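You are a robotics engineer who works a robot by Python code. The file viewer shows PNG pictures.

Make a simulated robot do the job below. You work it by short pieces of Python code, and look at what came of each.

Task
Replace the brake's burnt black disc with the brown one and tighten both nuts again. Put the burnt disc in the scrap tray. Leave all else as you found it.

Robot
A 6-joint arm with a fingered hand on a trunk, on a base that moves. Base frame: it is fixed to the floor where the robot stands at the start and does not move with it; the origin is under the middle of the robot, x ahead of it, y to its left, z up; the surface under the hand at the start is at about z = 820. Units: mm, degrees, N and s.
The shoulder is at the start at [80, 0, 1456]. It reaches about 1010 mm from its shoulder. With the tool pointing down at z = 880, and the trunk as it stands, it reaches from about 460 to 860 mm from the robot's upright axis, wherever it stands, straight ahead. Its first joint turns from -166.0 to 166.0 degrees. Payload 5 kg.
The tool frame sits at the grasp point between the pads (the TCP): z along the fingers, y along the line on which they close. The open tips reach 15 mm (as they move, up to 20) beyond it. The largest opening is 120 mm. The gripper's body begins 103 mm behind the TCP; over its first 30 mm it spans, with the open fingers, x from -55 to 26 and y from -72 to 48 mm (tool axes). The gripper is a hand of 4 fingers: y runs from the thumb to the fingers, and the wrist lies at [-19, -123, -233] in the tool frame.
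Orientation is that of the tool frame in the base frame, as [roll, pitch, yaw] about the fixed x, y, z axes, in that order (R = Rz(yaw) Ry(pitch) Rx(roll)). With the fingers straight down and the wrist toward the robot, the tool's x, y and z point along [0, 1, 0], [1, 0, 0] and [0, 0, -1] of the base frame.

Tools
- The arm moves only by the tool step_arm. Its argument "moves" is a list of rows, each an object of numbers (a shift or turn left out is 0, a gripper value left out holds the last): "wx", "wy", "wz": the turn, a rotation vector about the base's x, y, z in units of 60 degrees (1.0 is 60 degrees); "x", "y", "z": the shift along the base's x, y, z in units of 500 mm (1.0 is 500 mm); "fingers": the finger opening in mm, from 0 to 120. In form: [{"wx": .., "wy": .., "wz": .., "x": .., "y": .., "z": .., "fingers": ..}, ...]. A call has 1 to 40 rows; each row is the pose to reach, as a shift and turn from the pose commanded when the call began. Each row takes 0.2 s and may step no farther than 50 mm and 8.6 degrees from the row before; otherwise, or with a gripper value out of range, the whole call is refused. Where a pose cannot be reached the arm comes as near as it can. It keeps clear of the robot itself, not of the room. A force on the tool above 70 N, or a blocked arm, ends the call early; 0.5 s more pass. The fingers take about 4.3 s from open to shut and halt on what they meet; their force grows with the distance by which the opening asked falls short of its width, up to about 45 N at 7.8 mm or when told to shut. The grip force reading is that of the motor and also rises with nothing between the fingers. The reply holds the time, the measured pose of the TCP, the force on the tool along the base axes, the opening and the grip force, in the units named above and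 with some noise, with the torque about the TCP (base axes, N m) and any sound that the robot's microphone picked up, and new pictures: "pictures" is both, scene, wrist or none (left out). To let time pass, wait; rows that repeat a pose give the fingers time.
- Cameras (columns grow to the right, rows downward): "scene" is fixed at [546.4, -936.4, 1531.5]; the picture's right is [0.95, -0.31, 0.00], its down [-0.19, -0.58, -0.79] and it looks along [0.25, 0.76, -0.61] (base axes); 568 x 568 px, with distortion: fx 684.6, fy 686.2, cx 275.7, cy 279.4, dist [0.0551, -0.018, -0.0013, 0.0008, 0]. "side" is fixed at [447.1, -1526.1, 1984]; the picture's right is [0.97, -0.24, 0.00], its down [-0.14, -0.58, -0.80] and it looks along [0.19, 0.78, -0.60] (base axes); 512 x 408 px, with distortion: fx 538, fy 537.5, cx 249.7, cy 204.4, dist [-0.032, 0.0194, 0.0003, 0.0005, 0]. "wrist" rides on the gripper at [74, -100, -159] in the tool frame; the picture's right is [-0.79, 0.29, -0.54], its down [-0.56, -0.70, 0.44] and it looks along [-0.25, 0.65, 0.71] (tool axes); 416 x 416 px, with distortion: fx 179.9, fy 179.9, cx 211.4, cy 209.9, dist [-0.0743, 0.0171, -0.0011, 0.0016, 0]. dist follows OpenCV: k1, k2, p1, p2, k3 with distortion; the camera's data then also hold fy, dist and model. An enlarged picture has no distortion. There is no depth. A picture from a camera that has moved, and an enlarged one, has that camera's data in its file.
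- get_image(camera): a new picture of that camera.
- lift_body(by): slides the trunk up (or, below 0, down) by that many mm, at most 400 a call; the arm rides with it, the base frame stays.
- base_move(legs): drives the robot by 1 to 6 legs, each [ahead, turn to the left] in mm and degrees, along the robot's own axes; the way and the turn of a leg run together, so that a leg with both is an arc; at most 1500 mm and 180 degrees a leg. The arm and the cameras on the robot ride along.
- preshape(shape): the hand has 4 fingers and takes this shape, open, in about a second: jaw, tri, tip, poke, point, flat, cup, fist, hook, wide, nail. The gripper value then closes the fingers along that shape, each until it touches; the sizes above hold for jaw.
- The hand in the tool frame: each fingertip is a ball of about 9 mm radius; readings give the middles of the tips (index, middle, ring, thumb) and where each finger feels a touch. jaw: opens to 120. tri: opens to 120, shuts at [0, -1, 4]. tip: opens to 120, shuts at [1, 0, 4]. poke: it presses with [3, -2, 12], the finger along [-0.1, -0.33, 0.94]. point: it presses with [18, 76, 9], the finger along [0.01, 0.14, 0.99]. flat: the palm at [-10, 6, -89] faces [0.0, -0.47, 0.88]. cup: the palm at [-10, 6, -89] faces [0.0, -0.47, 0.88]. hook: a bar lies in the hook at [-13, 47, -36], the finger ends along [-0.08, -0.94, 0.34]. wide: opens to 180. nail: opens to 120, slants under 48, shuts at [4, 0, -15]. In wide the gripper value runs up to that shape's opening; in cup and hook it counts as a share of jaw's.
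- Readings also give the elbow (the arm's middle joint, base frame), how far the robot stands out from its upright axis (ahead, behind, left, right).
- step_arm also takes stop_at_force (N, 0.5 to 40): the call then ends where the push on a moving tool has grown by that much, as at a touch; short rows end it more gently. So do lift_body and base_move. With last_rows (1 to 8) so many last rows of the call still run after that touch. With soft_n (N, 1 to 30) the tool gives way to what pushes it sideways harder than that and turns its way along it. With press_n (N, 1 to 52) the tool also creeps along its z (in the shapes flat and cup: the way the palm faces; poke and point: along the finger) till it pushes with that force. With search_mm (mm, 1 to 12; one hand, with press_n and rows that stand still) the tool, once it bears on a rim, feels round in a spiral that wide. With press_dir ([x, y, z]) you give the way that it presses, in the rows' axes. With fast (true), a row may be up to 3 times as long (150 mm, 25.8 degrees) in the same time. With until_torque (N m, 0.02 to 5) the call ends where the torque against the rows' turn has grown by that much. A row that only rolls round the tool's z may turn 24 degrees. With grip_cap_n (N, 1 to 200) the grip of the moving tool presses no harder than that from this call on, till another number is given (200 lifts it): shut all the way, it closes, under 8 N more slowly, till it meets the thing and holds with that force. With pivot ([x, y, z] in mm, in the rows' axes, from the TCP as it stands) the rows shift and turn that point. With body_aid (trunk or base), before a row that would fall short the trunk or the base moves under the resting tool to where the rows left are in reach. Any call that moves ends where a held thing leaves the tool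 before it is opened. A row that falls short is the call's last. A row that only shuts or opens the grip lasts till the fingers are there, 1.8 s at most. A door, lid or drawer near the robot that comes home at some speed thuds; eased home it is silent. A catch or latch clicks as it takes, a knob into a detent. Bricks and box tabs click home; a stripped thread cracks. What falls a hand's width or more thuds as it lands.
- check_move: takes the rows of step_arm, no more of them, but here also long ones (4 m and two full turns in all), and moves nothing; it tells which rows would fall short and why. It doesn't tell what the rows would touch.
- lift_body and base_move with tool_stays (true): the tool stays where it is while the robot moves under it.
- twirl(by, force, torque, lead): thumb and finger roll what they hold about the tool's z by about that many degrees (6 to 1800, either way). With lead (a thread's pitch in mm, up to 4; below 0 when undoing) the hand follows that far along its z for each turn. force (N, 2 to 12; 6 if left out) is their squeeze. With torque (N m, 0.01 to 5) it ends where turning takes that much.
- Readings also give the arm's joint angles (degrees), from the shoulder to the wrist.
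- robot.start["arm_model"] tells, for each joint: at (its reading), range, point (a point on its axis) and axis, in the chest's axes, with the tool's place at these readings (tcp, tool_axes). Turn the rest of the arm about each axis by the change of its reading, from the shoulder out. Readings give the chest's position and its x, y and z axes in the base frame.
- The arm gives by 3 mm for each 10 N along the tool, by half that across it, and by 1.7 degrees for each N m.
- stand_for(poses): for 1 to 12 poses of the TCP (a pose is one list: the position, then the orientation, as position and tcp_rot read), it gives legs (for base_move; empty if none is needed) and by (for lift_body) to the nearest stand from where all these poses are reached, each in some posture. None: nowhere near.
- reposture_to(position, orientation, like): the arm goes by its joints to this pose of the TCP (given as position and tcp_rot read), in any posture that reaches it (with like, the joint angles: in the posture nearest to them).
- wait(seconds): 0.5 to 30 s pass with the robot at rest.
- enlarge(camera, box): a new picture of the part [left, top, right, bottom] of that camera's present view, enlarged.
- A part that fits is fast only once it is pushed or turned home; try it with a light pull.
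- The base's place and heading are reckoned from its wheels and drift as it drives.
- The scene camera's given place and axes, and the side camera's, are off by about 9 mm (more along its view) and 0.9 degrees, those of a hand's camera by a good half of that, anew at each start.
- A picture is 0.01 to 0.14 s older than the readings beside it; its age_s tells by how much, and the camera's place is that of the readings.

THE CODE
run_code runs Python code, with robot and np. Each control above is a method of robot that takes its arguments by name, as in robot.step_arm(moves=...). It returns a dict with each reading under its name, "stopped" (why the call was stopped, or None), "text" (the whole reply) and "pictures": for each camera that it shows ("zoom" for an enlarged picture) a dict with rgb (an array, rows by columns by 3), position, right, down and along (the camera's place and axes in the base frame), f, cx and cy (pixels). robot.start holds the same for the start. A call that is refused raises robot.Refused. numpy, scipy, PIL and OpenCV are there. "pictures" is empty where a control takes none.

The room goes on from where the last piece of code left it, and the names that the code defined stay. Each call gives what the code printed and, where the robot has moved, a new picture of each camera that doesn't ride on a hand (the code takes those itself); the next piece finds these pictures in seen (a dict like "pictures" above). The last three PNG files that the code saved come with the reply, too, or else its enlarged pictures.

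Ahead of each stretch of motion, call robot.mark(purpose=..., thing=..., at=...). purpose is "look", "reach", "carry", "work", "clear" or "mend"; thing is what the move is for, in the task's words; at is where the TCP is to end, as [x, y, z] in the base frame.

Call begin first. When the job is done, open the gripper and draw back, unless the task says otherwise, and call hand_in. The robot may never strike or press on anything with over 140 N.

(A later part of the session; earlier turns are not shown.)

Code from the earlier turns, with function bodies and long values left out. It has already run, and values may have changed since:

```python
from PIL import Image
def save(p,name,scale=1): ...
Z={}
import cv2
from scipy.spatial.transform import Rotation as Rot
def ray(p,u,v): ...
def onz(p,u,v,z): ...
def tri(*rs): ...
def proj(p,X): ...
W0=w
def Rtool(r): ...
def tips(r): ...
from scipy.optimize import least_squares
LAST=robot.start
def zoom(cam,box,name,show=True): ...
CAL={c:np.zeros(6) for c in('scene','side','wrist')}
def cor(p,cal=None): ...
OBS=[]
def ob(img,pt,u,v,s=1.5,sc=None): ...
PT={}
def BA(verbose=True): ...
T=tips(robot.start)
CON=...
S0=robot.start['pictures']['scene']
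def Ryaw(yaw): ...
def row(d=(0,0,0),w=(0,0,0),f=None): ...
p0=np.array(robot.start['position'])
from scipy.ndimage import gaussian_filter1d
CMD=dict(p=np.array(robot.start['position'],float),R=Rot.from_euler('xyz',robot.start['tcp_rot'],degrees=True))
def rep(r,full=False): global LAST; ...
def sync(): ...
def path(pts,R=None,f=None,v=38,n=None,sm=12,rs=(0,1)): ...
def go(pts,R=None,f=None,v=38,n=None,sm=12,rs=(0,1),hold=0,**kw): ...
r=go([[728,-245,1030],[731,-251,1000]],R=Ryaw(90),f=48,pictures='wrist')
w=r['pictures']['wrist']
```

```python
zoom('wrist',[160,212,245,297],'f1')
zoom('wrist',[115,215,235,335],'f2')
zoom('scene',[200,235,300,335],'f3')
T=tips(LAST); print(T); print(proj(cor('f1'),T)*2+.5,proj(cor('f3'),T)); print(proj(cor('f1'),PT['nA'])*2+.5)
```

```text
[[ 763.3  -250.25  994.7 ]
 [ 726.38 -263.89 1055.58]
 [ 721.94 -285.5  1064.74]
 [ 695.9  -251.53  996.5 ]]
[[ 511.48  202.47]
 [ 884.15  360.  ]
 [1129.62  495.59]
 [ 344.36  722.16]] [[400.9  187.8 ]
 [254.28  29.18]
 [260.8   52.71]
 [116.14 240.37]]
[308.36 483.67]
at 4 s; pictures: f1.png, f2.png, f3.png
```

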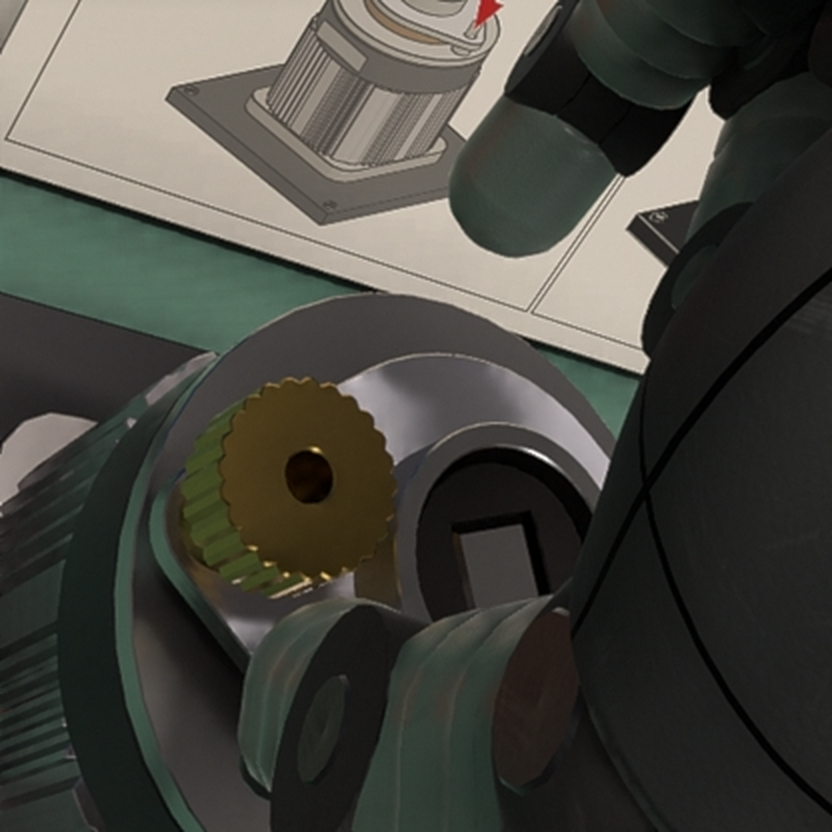

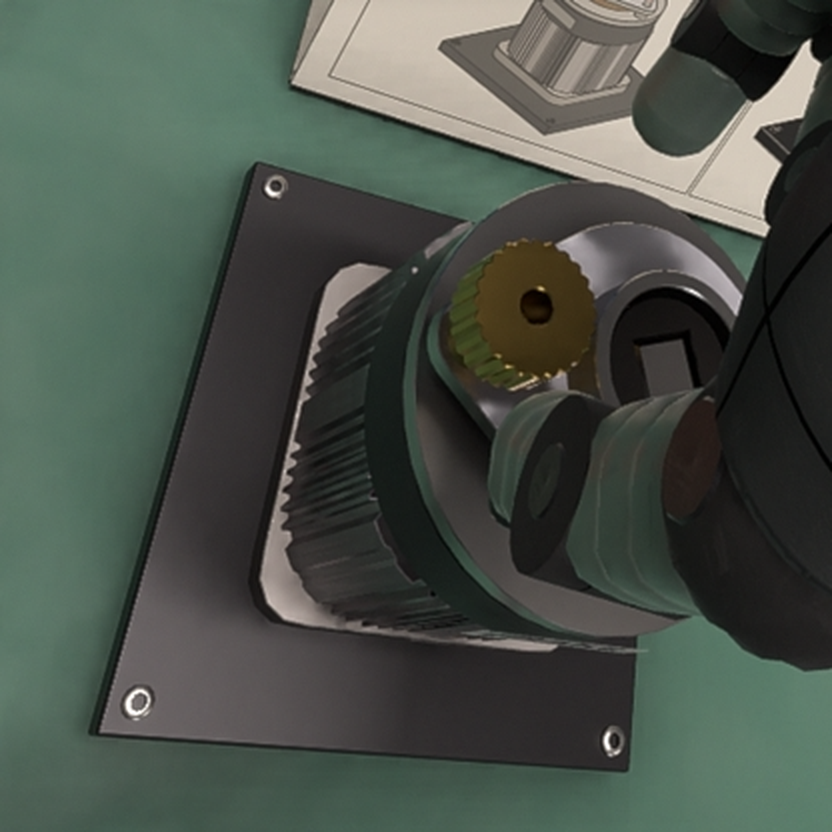

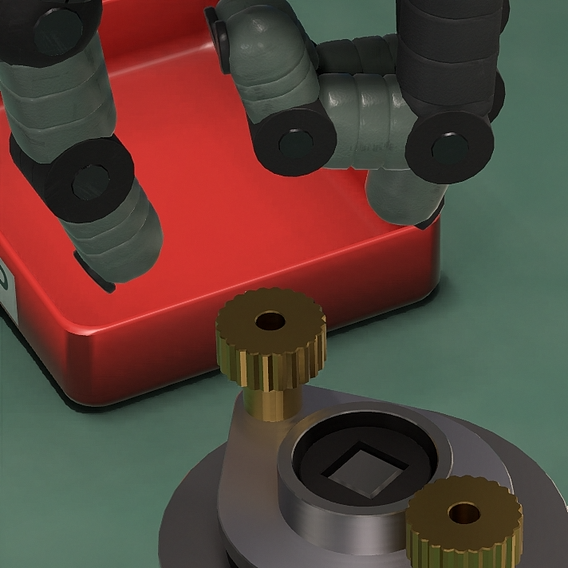

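```python
ob('f1','nA',309,476,1);ob('f2','nA',536,305,1);ob('f2','sL',137,702,1);ob('f2','sF',613,740,1);ob('f2','sB',275,186,1)
ob('f3','nA',270,321);ob('f3','nB',464,513);ob('f3',T[3],123,243,2.5);ob('f3',T[0],405,187,2.5);ob('f1',T[0],514,193,1.5)
for k,(a,b) in enumerate(zip([(236,272),(276,241),(325,268),(285,301)],[(321,470),(361,440),(409,466),(370,499)])):
    ob('a1',f'q{k}',*a);ob('f3',f'q{k}',*b)
ob('f1','q1',452,523,1.5);ob('f1','q2',531,510,1.5)
CON+=[lambda P:(P['sB']+P['sF']-P['sL']-P['sR'])/.3, lambda P:np.array([P[f'q{k}'][2]-P['q0'][2] for k in(1,2,3)])/.1,
      lambda P:(sum(P[f'q{k}'] for k in range(4))/4-(P['nA']+P['nB'])/2)[:2]/.5]
BA()
def circ(c,r,z,n=72):
    a=np.linspace(0,2*np.pi,n); return np.stack([c[0]+r*np.cos(a),c[1]+r*np.sin(a),np.full(n,z)],1)
def overlay(name,curves,out,sc=None,dots=True):
    p=cor(name); im=np.array(p['rgb']).astype(np.uint8)
    if sc is None: sc=2 if p['cam']=='wrist' else 1.6
    im=cv2.resize(im,None,fx=sc,fy=sc,interpolation=cv2.INTER_CUBIC)
    im=(255*(im/255.)**.7).astype(np.uint8)
    cols=[(255,0,0),(0,255,0),(0,200,255),(255,255,0),(255,0,255),(255,255,255)]
    for k,C in enumerate(curves):
        U=(proj(p,np.atleast_2d(C))+.5)*sc-.5
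        for u in U: cv2.circle(im,(int(round(u[0])),int(round(u[1]))),1,cols[k%6],-1)
    Image.fromarray(im).save(out)
C0=(PT['nA']+PT['nB'])/2; zt=C0[2]; print(C0,np.linalg.norm(PT['nA']-PT['nB']))
def model(): return [circ(PT['nB'],13,zt),circ(PT['nB'],13,zt-12),circ(PT['nB'],7,zt-26),circ(PT['nA'],13,zt),circ(PT['nA'],13,zt-12),circ(PT['nA'],7,zt-26),
   circ(C0,20,zt-14),circ(C0,20,zt-26),circ(C0,47,zt-38,150),circ(C0,33,zt-26,120)]
overlay('a1',model(),'o1.png');overlay('f1',model(),'o2.png')
```

```text
scene [ 2.34 -4.91  7.05 -0.56 -0.15 -0.01] [2.15 2.55 2.77 0.16 0.14 0.11]
side [-3.1  -0.62 -3.59  0.04 -0.37  0.4 ] [4.12 4.41 4.71 0.15 0.14 0.14]
wrist [ 1.81 -3.24  3.26  0.56  0.41  0.12] [0.54 0.49 1.2  0.11 0.11 0.13]
h0 [671.38 130.03 840.98] [0.86 1.06 1.39]
h1 [685.98 130.13 840.97] [0.88 1.06 1.39]
h2 [685.79 115.82 840.99] [0.86 1.03 1.39]
h3 [671.12 115.69 840.99] [0.85 1.04 1.39]
nA [ 730.65 -249.67  964.15] [0.39 0.37 0.53]
nB [ 752.4  -326.98  964.15] [0.47 0.57 0.58]
q0 [ 731.84 -285.74  947.7 ] [0.46 0.56 0.57]
q1 [ 743.58 -278.52  947.71] [0.44 0.45 0.57]
q2 [ 751.56 -290.45  947.69] [0.45 0.46 0.57]
q3 [ 739.52 -298.66  947.7 ] [0.47 0.57 0.58]
sB [ 784.8 -209.7  830.4] [0.72 0.68 1.1 ]
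sF [ 697.82 -366.07  830.36] [0.61 0.68 1.04]
sL [ 663.3  -244.15  830.37] [0.6  0.64 1.05]
sR [ 819.23 -331.71  830.36] [0.72 0.7  1.06]
cost 14.406865863526372 52
[ 741.52 -288.33  964.15] 80.31117601693039
at 4 s; pictures: o1.png, o2.png
```

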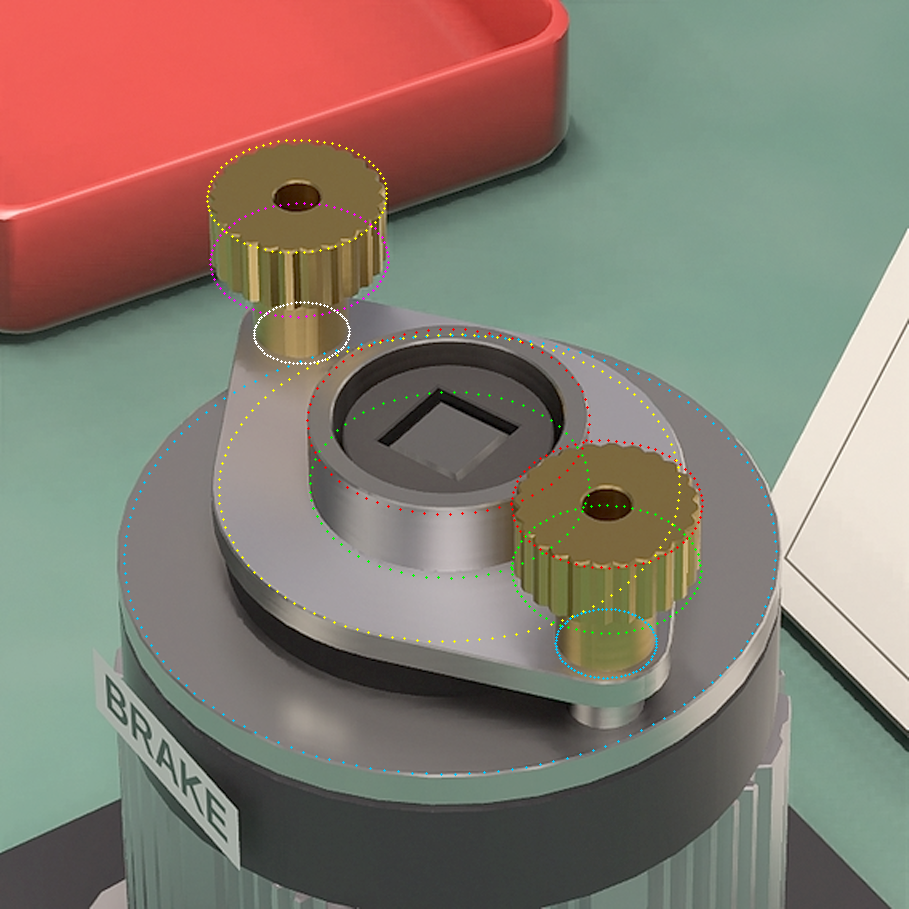

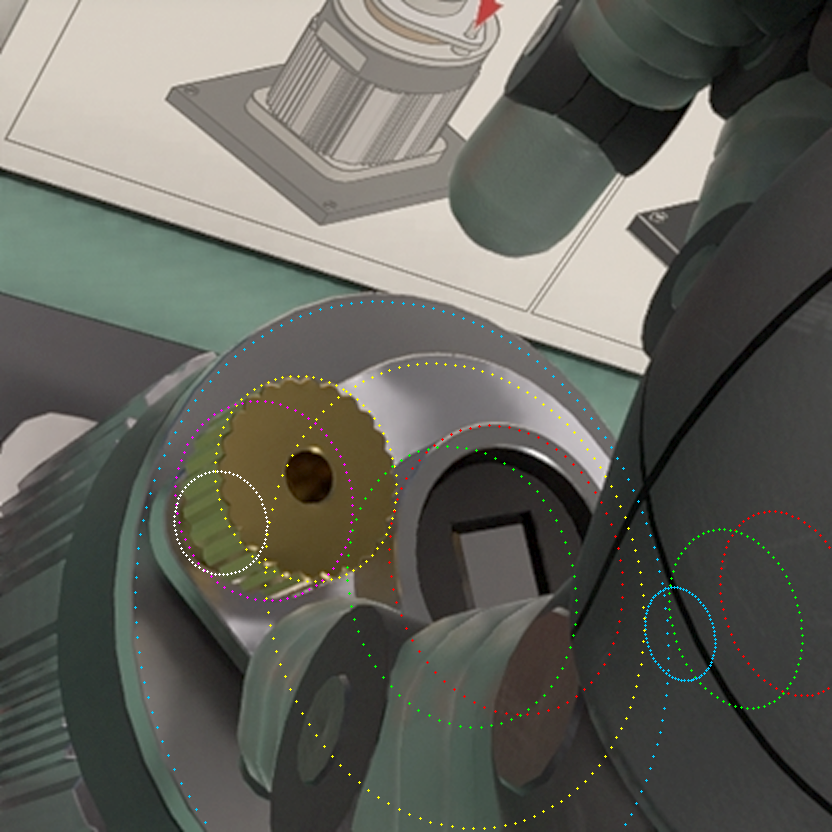

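```python
sync()
NA=PT['nA'].copy(); NB=PT['nB'].copy()
r=go([[NA[0]+.5,NA[1]-.9,963]],R=Ryaw(90),f=34,n=5)
print(tips(LAST)[[0,3]], tips(LAST)[[0,3]].mean(0))
robot.mark(purpose='work',thing='first nut',at=[731,-251,970])
r=rep(robot.twirl(by=-360,force=10,lead=-1.0))
zoom('scene',[200,235,300,335],'g1'); zoom('wrist',[170,205,255,290],'g2')
```

```text
time: 5.7 | position: [730.9, -248.3, 964.7] | tcp_rot: [179.9, -0.1, 89.9] | force: [-0.9, 0.0, -0.6] | torque: [-0.04, -0.01, -0.01] | opening: 31.7 | grip_force: 0.1 | shape: tip | fingertips: [[1.0, 26.3, 5.0], [-11.3, -3.6, -54.0], [-32.8, -7.9, -65.4], [0.4, -26.5, 3.0]] | joint angles: [27.0, 33.3, 0.0, 73.3, 16.6, -73.4, -27.0] | joints allow a turn about the tool's z of: [110.0, -50.0]
[[ 757.21 -247.34  959.75]
 [ 704.41 -247.85  961.65]] [ 730.81 -247.59  960.7 ]
time: 61.5 | position: [732.9, -251.8, 969.8] | tcp_rot: [-179.7, 0.3, 90.1] | force: [0.3, -0.3, -0.6] | mean force: [0.12, 0.15, -0.22] | torque: [0.02, 0.01, 0.02] | opening: 50.2 | grip_force: 0.0 | shape: tip | fingertips: [[-0.5, 34.0, 5.3], [-10.6, -4.8, -57.5], [-32.9, -9.8, -65.6], [0.4, -36.3, 3.8]] | joint angles: [27.0, 33.8, 0.0, 73.3, 16.3, -73.9, -27.0] | fingers rolled: -360.0 | strokes: 5
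at 61 s; pictures: scene, side, g1.png, g2.png
```

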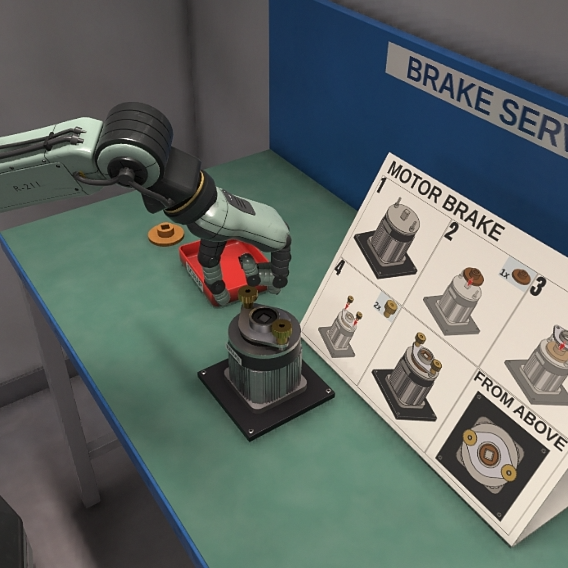

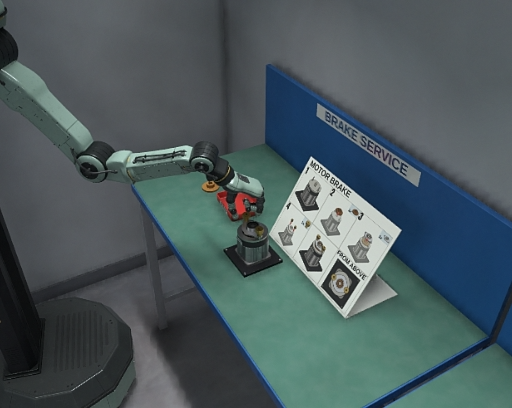

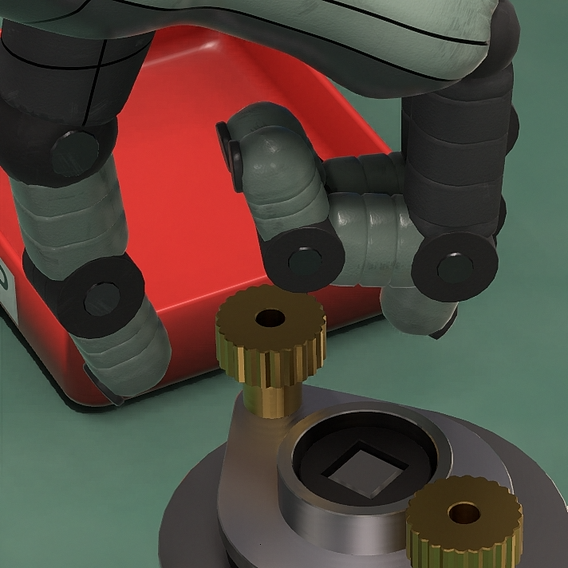

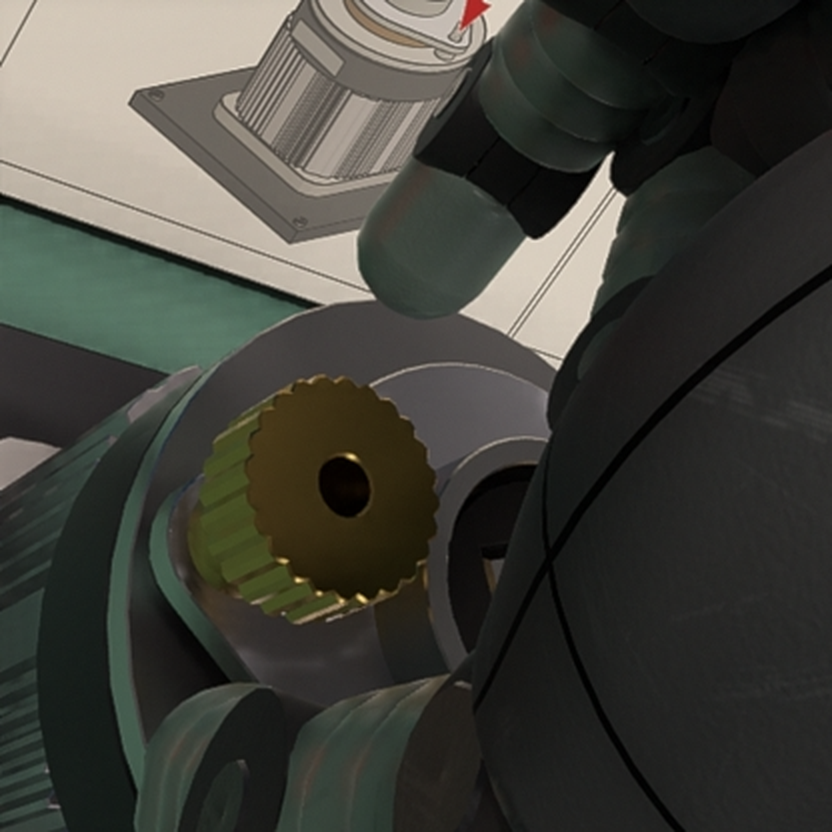

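```python
def axis_z(name,u,v,c,sc=None):
    p=cor(name)
    if sc is None: sc=2 if p['cam']=='wrist' else 1
    return tri(ray(p,(u+.5)/sc-.5,(v+.5)/sc-.5),(np.array([c[0],c[1],0.]),np.array([0,0,1.])))
def rr(name,u,v,sc=None):
    p=cor(name)
    if sc is None: sc=2 if p['cam']=='wrist' else 1
    return ray(p,(u+.5)/sc-.5,(v+.5)/sc-.5)
def shift(a,b,box,m=60):
    A=cv2.cvtColor(np.array(Z[a]['rgb']).astype(np.uint8),cv2.COLOR_RGB2GRAY);B=cv2.cvtColor(np.array(Z[b]['rgb']).astype(np.uint8),cv2.COLOR_RGB2GRAY)
    l,t,r_,b_=box;k=4
    tp=cv2.resize(A[t:b_,l:r_],None,fx=k,fy=k,interpolation=cv2.INTER_CUBIC);se=cv2.resize(B[t-m:b_+m,l-m:r_+m],None,fx=k,fy=k,interpolation=cv2.INTER_CUBIC)
    M=cv2.matchTemplate(se,tp,cv2.TM_CCOEFF_NORMED);_,mx,_,loc=cv2.minMaxLoc(M);return np.array(loc)/k-m,mx
print(shift('f3','g1',(245,303,295,340)))
print(axis_z('f3',270,321,NA),axis_z('g1',270,318,NA),axis_z('g2',344,485,NA),tri(rr('g1',270,318),rr('g2',344,485)))
print(proj(cor('g1'),tips(LAST)),proj(cor('g2'),tips(LAST))*2+.5)
print(LAST['text'])
```

```text
(array([-0.25, -3.25]), 0.9704983234405518)
(array([ 730.63, -249.67,  963.88]), [0.021398055170003597, 0.02139805516996008]) (array([ 730.64, -249.67,  964.77]), [0.009491787890330826, 0.009491787890325893]) (array([ 730.31, -250.1 ,  966.  ]), [0.5476811880351274, 0.54768118803508]) (array([ 730.29, -250.71,  965.6 ]), [0.0771797314794227, 0.07717973147943842])
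[[422.42 296.04]
 [268.36 131.62]
 [273.93 163.24]
 [129.02 346.76]] [[ 437.4   244.7 ]
 [ 807.64  379.6 ]
 [1056.54  529.76]
 [ 249.05  779.34]]
time: 61.5
position: [732.9, -251.8, 969.8]
tcp_rot: [-179.7, 0.3, 90.1]
force: [0.3, -0.3, -0.6]
mean force: [0.12, 0.15, -0.22]
torque: [0.02, 0.01, 0.02]
opening: 50.2
grip_force: 0.0
shape: tip
fingertips: [[-0.5, 34.0, 5.3], [-10.6, -4.8, -57.5], [-32.9, -9.8, -65.6], [0.4, -36.3, 3.8]]
joint angles: [27.0, 33.8, 0.0, 73.3, 16.3, -73.9, -27.0]
elbow: [311.6, -116.6, 1138.6]
trunk travel left (down, up): [-735.0, 105.0]
robot x, y, heading: [-2.8, -1.0, -0.2]
stands out: [795.0, 296.0, 338.0, 338.0]
chest position: [-0.0, -0.7, 1455.8]
chest axes: [[1.0, 0.0, -0.0001], [0.0, 1.0, 0.0001], [0.0001, -0.0001, 1.0]]
fingers rolled: -360.0
strokes: 5
at 61 s; pictures: none, as the robot has not moved
```

```python
sync()
r=go([[731.2,-250.5,963.2]],R=Ryaw(90),f=34,n=3,hold=1)
print(tips(LAST)[[0,3]].mean(0))
r=rep(robot.twirl(by=-720,force=8,lead=-1.0))
print(tips(LAST)[[0,3]].mean(0))
zoom('scene',[200,235,300,335],'g3'); zoom('wrist',[170,205,255,290],'g4')
print(shift('f3','g3',(245,303,295,340)))
```

```text
time: 62.6 | position: [730.6, -250.0, 961.8] | tcp_rot: [-179.7, 0.3, 90.1] | force: [-0.1, 0.0, -0.6] | torque: [0.02, 0.02, 0.01] | opening: 30.9 | grip_force: 0.1 | shape: tip | fingertips: [[1.0, 23.1, 4.7], [-10.9, -3.6, -55.3], [-33.5, -9.1, -65.1], [-0.1, -24.6, 2.7]] | joint angles: [26.9, 33.2, 0.0, 73.2, 16.3, -73.2, -27.2] | joints allow a turn about the tool's z of: [110.0, -50.0]
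[ 729.83 -249.57  958.1 ]
time: 133.7 | position: [733.5, -248.5, 961.7] | tcp_rot: [178.7, 0.3, 120.2] | force: [0.3, -0.1, -0.5] | mean force: [-0.22, 0.29, 0.35] | torque: [0.01, -0.03, 0.01] | opening: 53.4 | grip_force: 0.2 | shape: tip | fingertips: [[0.5, 36.2, 4.9], [-12.0, -5.5, -55.6], [-32.8, -7.9, -64.5], [-0.1, -36.9, 2.7]] | joint angles: [30.8, 41.9, 0.0, 56.9, 33.2, -79.6, -61.5] | fingers rolled: -301.0 | strokes: 7
[ 733.18 -248.48  957.89]
(array([-0.25, -6.  ]), 0.974903404712677)
at 134 s; pictures: scene, side, g3.png, g4.png
```

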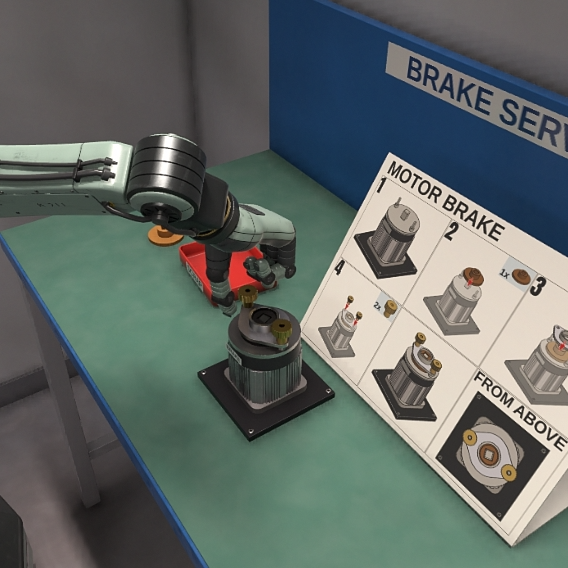

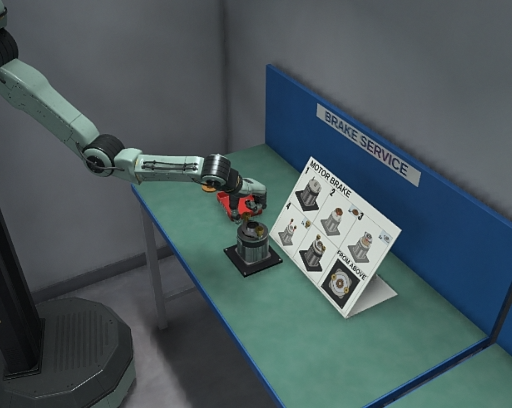

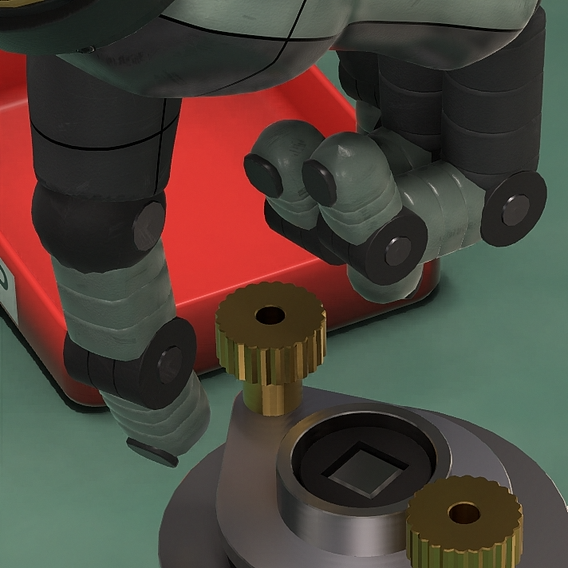

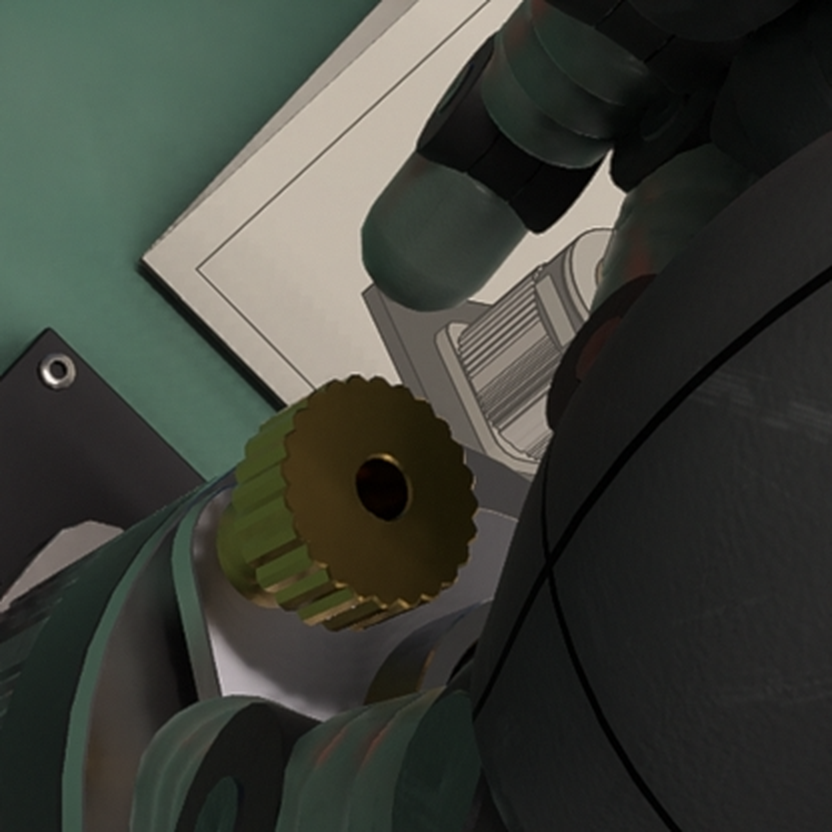

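```python
import time
print(LAST['text']); print(LAST.keys())
sync()
for tgt in (NA,NB):
    d=np.array([tgt[0],tgt[1],965])-CMD['p']
    rows=[row(d,(0,0,y-120)) for y in range(140,-50,-10)]
    print(robot.check_move(moves=rows)['text'])
print(tri(rr('g3',270,315),rr('g4',383,487)))
```

```text
time: 133.7
position: [733.5, -248.5, 961.7]
tcp_rot: [178.7, 0.3, 120.2]
force: [0.3, -0.1, -0.5]
mean force: [-0.22, 0.29, 0.35]
torque: [0.01, -0.03, 0.01]
opening: 53.4
grip_force: 0.2
shape: tip
fingertips: [[0.5, 36.2, 4.9], [-12.0, -5.5, -55.6], [-32.8, -7.9, -64.5], [-0.1, -36.9, 2.7]]
joint angles: [30.8, 41.9, 0.0, 56.9, 33.2, -79.6, -61.5]
elbow: [335.5, -155.1, 1178.1]
trunk travel left (down, up): [-735.0, 105.0]
robot x, y, heading: [-2.8, -1.0, -0.2]
stands out: [796.0, 296.0, 338.0, 393.0]
chest position: [-0.0, -0.8, 1455.8]
chest axes: [[1.0, 0.0, -0.0001], [0.0, 1.0, 0.0001], [0.0001, -0.0001, 1.0]]
fingers rolled: -301.0
strokes: 7
dict_keys(['stopped', 'text', 'time', 'position', 'tcp_rot', 'force', 'mean force', 'torque', 'opening', 'grip_force', 'shape', 'fingertips', 'joint angles', 'elbow', 'trunk travel left (down, up)', 'robot x, y, heading', 'stands out', 'chest position', 'chest axes', 'fingers rolled', 'strokes'])
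would fall short: row 19 (row 19: the arm is stretched; short by 1.0 mm and 12.0 degrees; the last pose is in reach with the trunk moved by -100.0 mm; with body_aid the robot looks for a place from which the rows are in reach)
fingertips at the last pose, as now bent (base frame): [[707.0, -278.0, 962.0], [725.0, -238.0, 1022.0], [711.0, -222.0, 1031.0], [754.0, -222.0, 962.0]]
would fall short: row 1, 2, 3, 17, 18, 19 (row 1: the arm is stretched; short by 32.0 mm and 8.0 degrees; no clear posture reaches the last pose from here; it does with the base 200.0 mm ahead and 0.0 to the left; with body_aid the robot looks for a place from which the rows are in reach)
fingertips at the last pose, as now bent (base frame): [[729.0, -355.0, 962.0], [747.0, -315.0, 1022.0], [733.0, -299.0, 1031.0], [776.0, -299.0, 962.0]]
(array([ 730.03, -251.39,  966.9 ]), [0.2396681725341074, 0.2396681725341578])
at 134 s; pictures: scene, side
```

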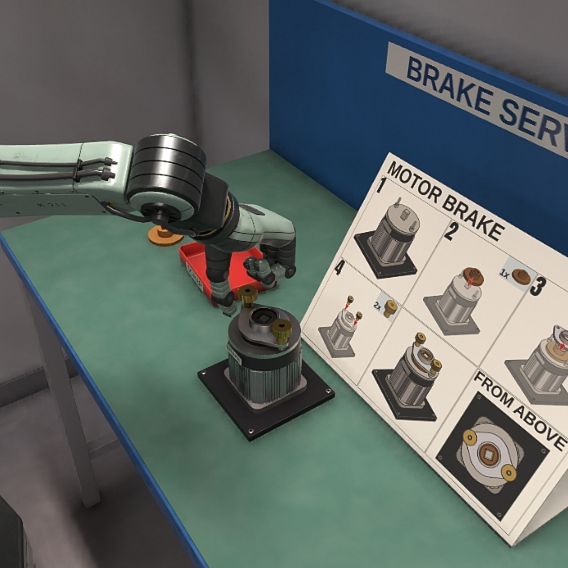

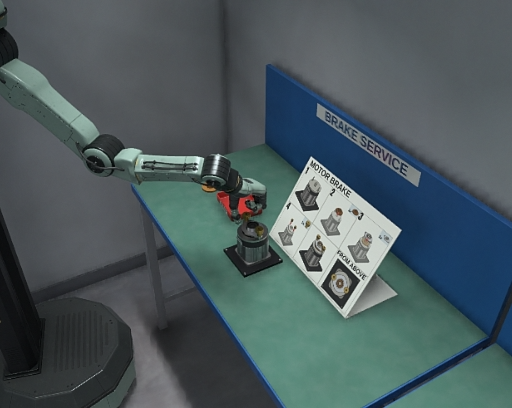

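```python
ob('g1','nA1',269.8,317.8);ob('g2','nA1',344,485,1.5);ob('g3','nA2',269.8,315);ob('g4','nA2',383,487,1.5);ob('g4','sB',57,371,1.5)
CON+=[lambda P:(P['nA1']-P['nA']-[0,0,.95])/.1,lambda P:(P['nA2']-P['nA']-[0,0,1.78])/.1]
BA()
for a,b in (('g1','g2'),('g3','g4')):
    T=tips(Z[a]['r'])[[0,3]]; print(proj(cor(a),T),proj(cor(b),T)*2+.5)
def balls(name,idx=(0,3),r=8.7):
    p=cor(name); out=[]
    for t in tips(Z[name]['r'])[list(idx)]:
        d=t-p['position'];d/=np.linalg.norm(d);a=np.cross(d,[0,0,1.]);a/=np.linalg.norm(a);b=np.cross(d,a);th=np.linspace(0,2*np.pi,50)
        out.append(t+r*(np.outer(np.cos(th),a)+np.outer(np.sin(th),b)))
    return out
overlay('g1',balls('g1'),'o1.png');overlay('g3',balls('g3'),'o2.png');overlay('g4',balls('g4'),'o3.png')
```

```text
scene [ 3.36 -5.23  5.98 -0.58 -0.17 -0.11] [2.09 2.51 2.67 0.16 0.14 0.11]
side [-1.69 -1.27 -4.93  0.01 -0.39  0.33] [4.07 4.39 4.62 0.15 0.14 0.13]
wrist [ 1.78 -3.73  5.43  0.42  0.45 -0.05] [0.47 0.44 1.06 0.09 0.1  0.12]
h0 [671.32 128.44 841.43] [0.82 0.96 1.32]
h1 [685.9  128.57 841.42] [0.84 0.96 1.32]
h2 [685.73 114.29 841.43] [0.82 0.94 1.32]
h3 [671.08 114.14 841.43] [0.8  0.94 1.32]
nA [ 731.16 -250.43  964.28] [0.33 0.31 0.48]
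nA1 [ 731.13 -250.48  965.24] [0.34 0.32 0.49]
nA2 [ 731.14 -250.51  966.06] [0.34 0.32 0.49]
nB [ 753.08 -327.51  964.27] [0.43 0.54 0.55]
q0 [ 732.46 -286.17  947.64] [0.42 0.53 0.55]
q1 [ 744.24 -278.86  947.65] [0.4  0.43 0.55]
q2 [ 752.24 -290.78  947.62] [0.41 0.44 0.55]
q3 [ 740.17 -299.09  947.64] [0.43 0.54 0.56]
sB [ 785.28 -211.16  830.53] [0.65 0.56 1.04]
sF [ 698.64 -366.65  830.54] [0.56 0.63 0.99]
sL [ 664.05 -245.19  830.54] [0.54 0.58 1.  ]
sR [ 819.82 -332.59  830.54] [0.68 0.66 1.  ]
res f2 nA [0.97 1.67]
res f3 [ 695.9  -251.53  996.5 ] [-6.08 -0.9 ]
res g4 nA2 [-1.5  -3.21]
cost 26.66417921862539 57
[[419.53 295.65]
 [126.33 345.86]] [[436.35 246.4 ]
 [244.31 788.28]]
[[382.14 263.58]
 [166.96 410.18]] [[423.97 230.54]
 [235.99 796.05]]
at 134 s; pictures: o1.png, o2.png, o3.png
```

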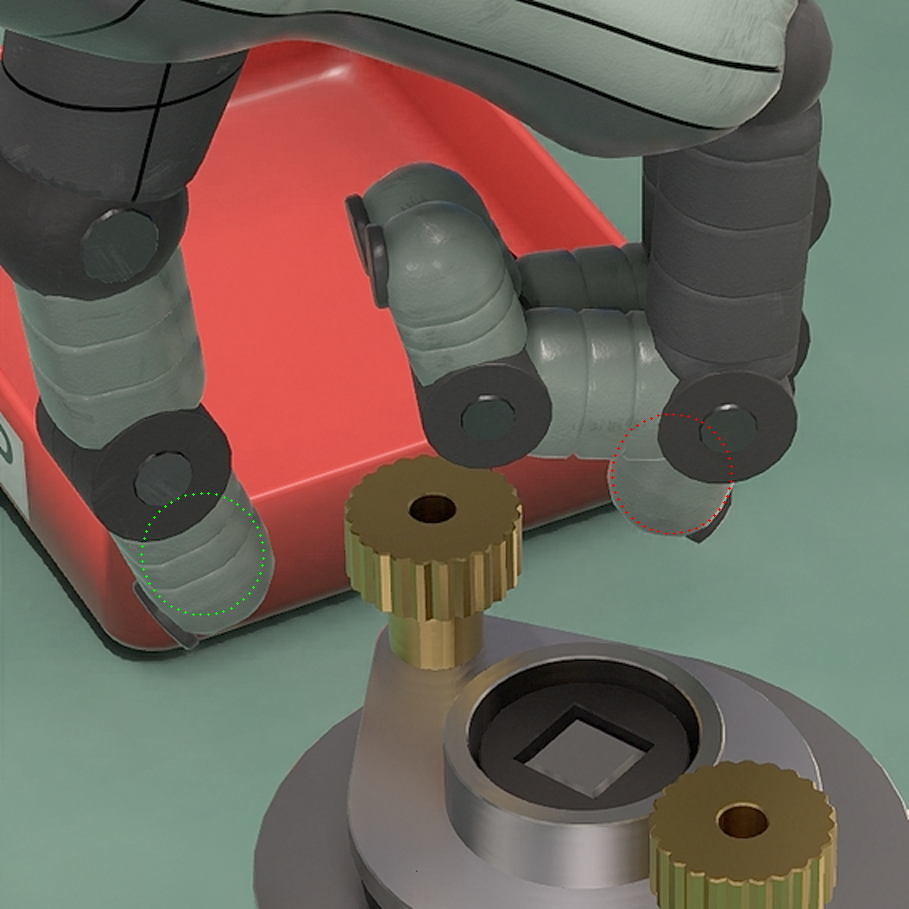

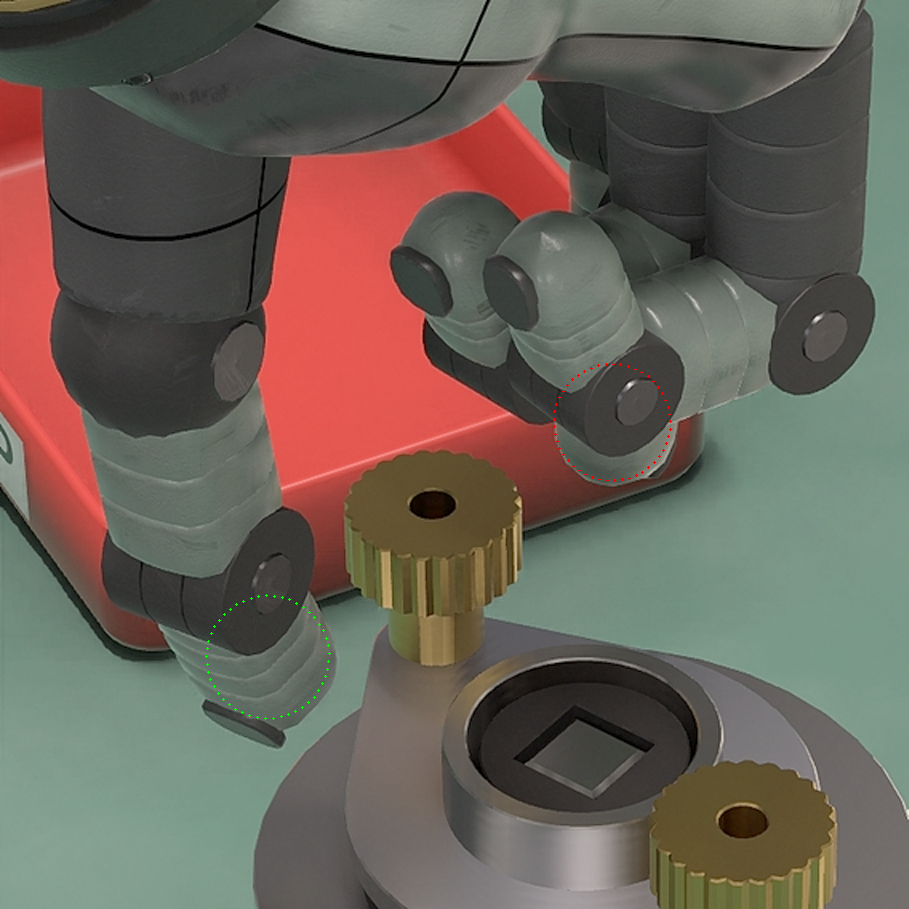

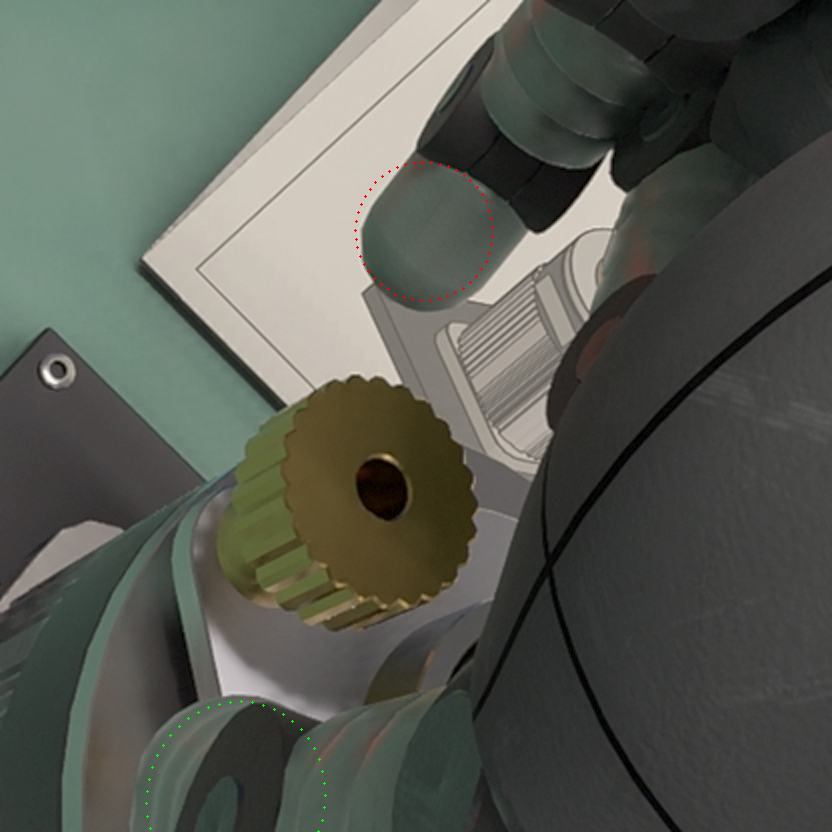

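```python
NA=PT['nA'].copy(); NB=PT['nB'].copy()
GC=np.array([.5,-.5,3.8])   # pinch centre in the tool frame
def tcp_for(c,R,gc=None): return np.array(c,float)-R.apply(GC if gc is None else gc)
sync()
R=Ryaw(30)
r=go([tcp_for([NA[0],NA[1],963],Ryaw(100)),tcp_for([NA[0],NA[1],963],R)],R=R,f=42,sm=0,n=16,hold=1) if False else None
def arc(c0,c1,y0,y1,n,f=None,gc=None,lead=1.0,ease=True):
    rows=[]
    for i in range(1,n+1):
        t=i/n
        a=t if not ease else 0.55*t+0.45*(1-np.cos(np.pi*t))/2
        b=min(1,a/lead)
        R=Ryaw(y0+(y1-y0)*a); p=tcp_for(np.array(c0)*(1-b)+np.array(c1)*b,R,gc)
        rows.append((p,R,f))
    return rows
def run(poses,**kw):
    rows=[row(p-CMD['p'],(R*CMD['R'].inv()).as_rotvec(degrees=True),f) for p,R,f in poses]
    r=rep(robot.step_arm(moves=rows,**kw))
    if r['stopped']: sync()
    else: CMD['p']=np.array(poses[-1][0],float); CMD['R']=poses[-1][1]
    return r
c0=CMD['p']+CMD['R'].apply(GC)
ps=arc(c0,[NA[0],NA[1],963],120,30,14,f=40,lead=.4)
r=run(ps+[ps[-1]])
print(tips(LAST)[[0,3]],tips(LAST)[[0,3]].mean(0))
zoom('scene',[200,235,300,335],'h1'); zoom('wrist',[170,205,255,290],'h2')
```

```text
time: 136.9 | position: [730.3, -251.4, 967.0] | tcp_rot: [-180.0, 0.1, 30.2] | force: [0.6, -0.7, -0.1] | torque: [-0.01, 0.0, -0.04] | opening: 41.1 | grip_force: 0.1 | shape: tip | fingertips: [[0.5, 28.5, 5.1], [-10.7, -5.0, -55.1], [-32.9, -7.8, -66.3], [0.5, -30.2, 2.8]] | joint angles: [15.1, 33.4, 0.0, 73.7, -25.5, -80.0, 43.1] | joints allow a turn about the tool's z of: [50.0, -110.0]
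[[ 745.06 -275.78  961.9 ]
 [ 715.54 -225.05  964.2 ]] [ 730.3  -250.42  963.05]
at 137 s; pictures: scene, side, h1.png, h2.png
```

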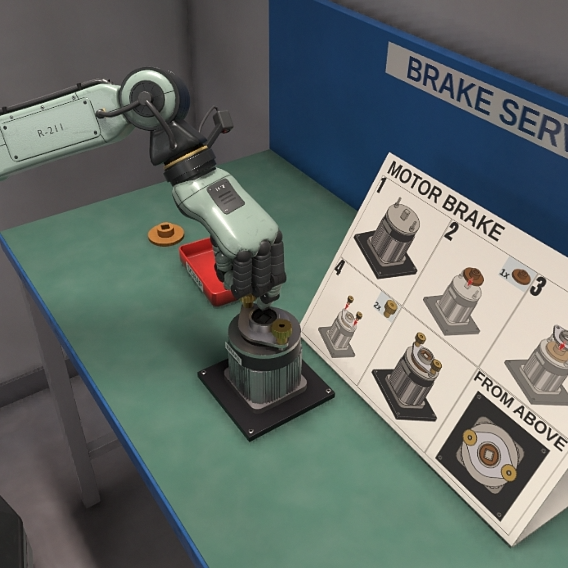

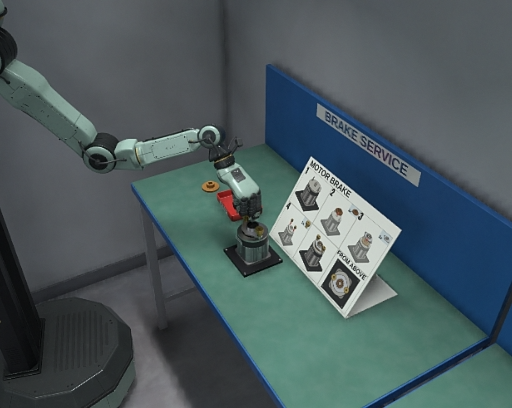

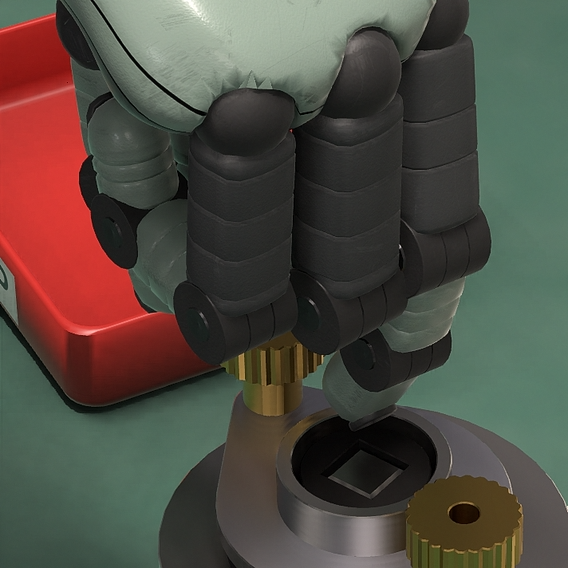

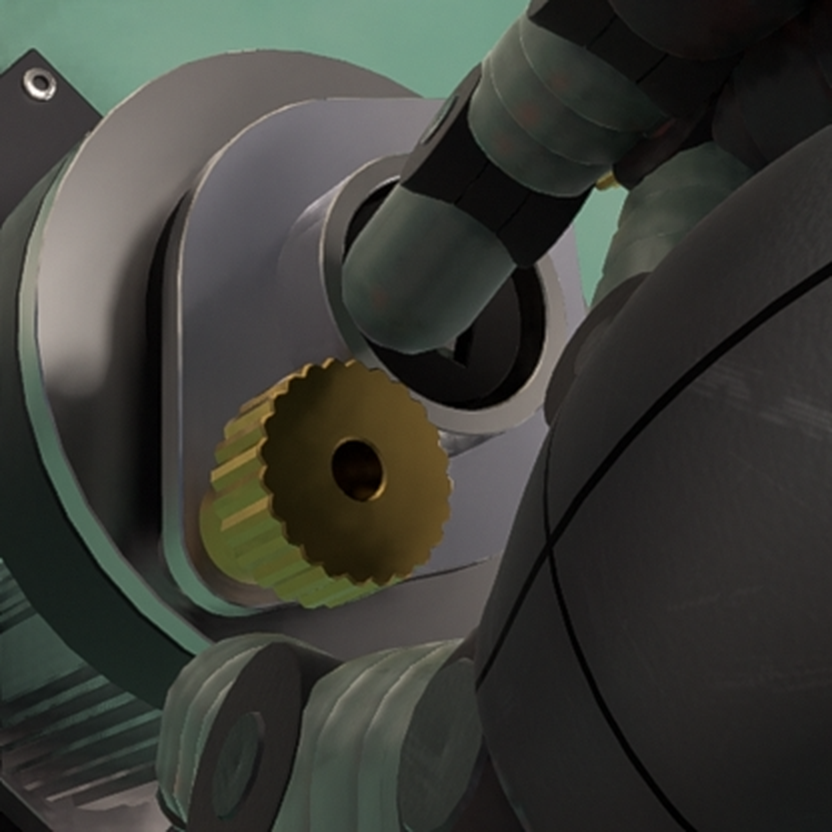

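```python
ob('h2','nA2',357,469,1.5);ob('h2','sR',39,84,1.5);BA(False);print(CAL['wrist'],PT['nA'],PT['nB'])
NA=PT['nA'].copy(); NB=PT['nB'].copy()
r=run([(CMD['p'],CMD['R'],18)],grip_cap_n=8)
print(tips(LAST)[[0,3]].mean(0))
c0=CMD['p']+CMD['R'].apply(GC)
ps=arc(c0,[NA[0],NA[1],963.3],30,125,14)
r=run(ps)
print(tips(LAST)[[0,3]].mean(0))
zoom('scene',[200,235,300,335],'h3'); zoom('wrist',[170,205,255,290],'h4')
print(shift('f3','h3',(245,303,295,340)))
```

```text
[ 2.33 -3.42  6.56  0.47  0.44 -0.03] [ 732.03 -250.93  963.8 ] [ 754.02 -327.96  963.74]
time: 138.2 | position: [730.3, -251.0, 967.1] | tcp_rot: [180.0, 0.1, 30.2] | force: [0.0, 0.4, -0.1] | mean force: [-0.29, -0.12, 0.51] | torque: [0.02, 0.05, 0.0] | opening: 25.2 | grip_force: 8.5 | shape: tip | fingertips: [[0.9, 19.7, 4.1], [-11.0, -5.5, -64.3], [-32.8, -7.6, -73.0], [0.2, -20.1, 2.6]] | touch: [[-0.3, 12.3, 4.2], -, -, [0.7, -11.6, 3.3]] | joint angles: [15.1, 33.4, 0.0, 73.7, -25.5, -80.0, 43.0] | joints allow a turn about the tool's z of: [50.0, -110.0]
[ 730.67 -250.55  963.75]
time: 141.4 | position: [732.4, -251.2, 969.3] | tcp_rot: [179.9, 0.4, 125.0] | force: [-3.1, -1.0, 0.2] | torque: [0.0, 0.05, -0.03] | opening: 23.4 | grip_force: 7.8 | shape: tip | fingertips: [[1.2, 18.7, 4.2], [-10.9, -3.5, -69.0], [-34.1, -4.2, -77.9], [1.5, -20.2, 3.0]] | touch: [[0.8, 11.8, 4.1], -, -, [0.5, -13.0, 2.6]] | joint angles: [30.9, 44.4, 0.0, 53.6, 33.6, -82.1, -66.0] | joints allow a turn about the tool's z of: [150.0, -20.0]
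[ 731.03 -250.54  965.69]
(array([-0.25, -6.75]), 0.9584924578666687)
at 141 s; pictures: scene, side, h3.png, h4.png
```

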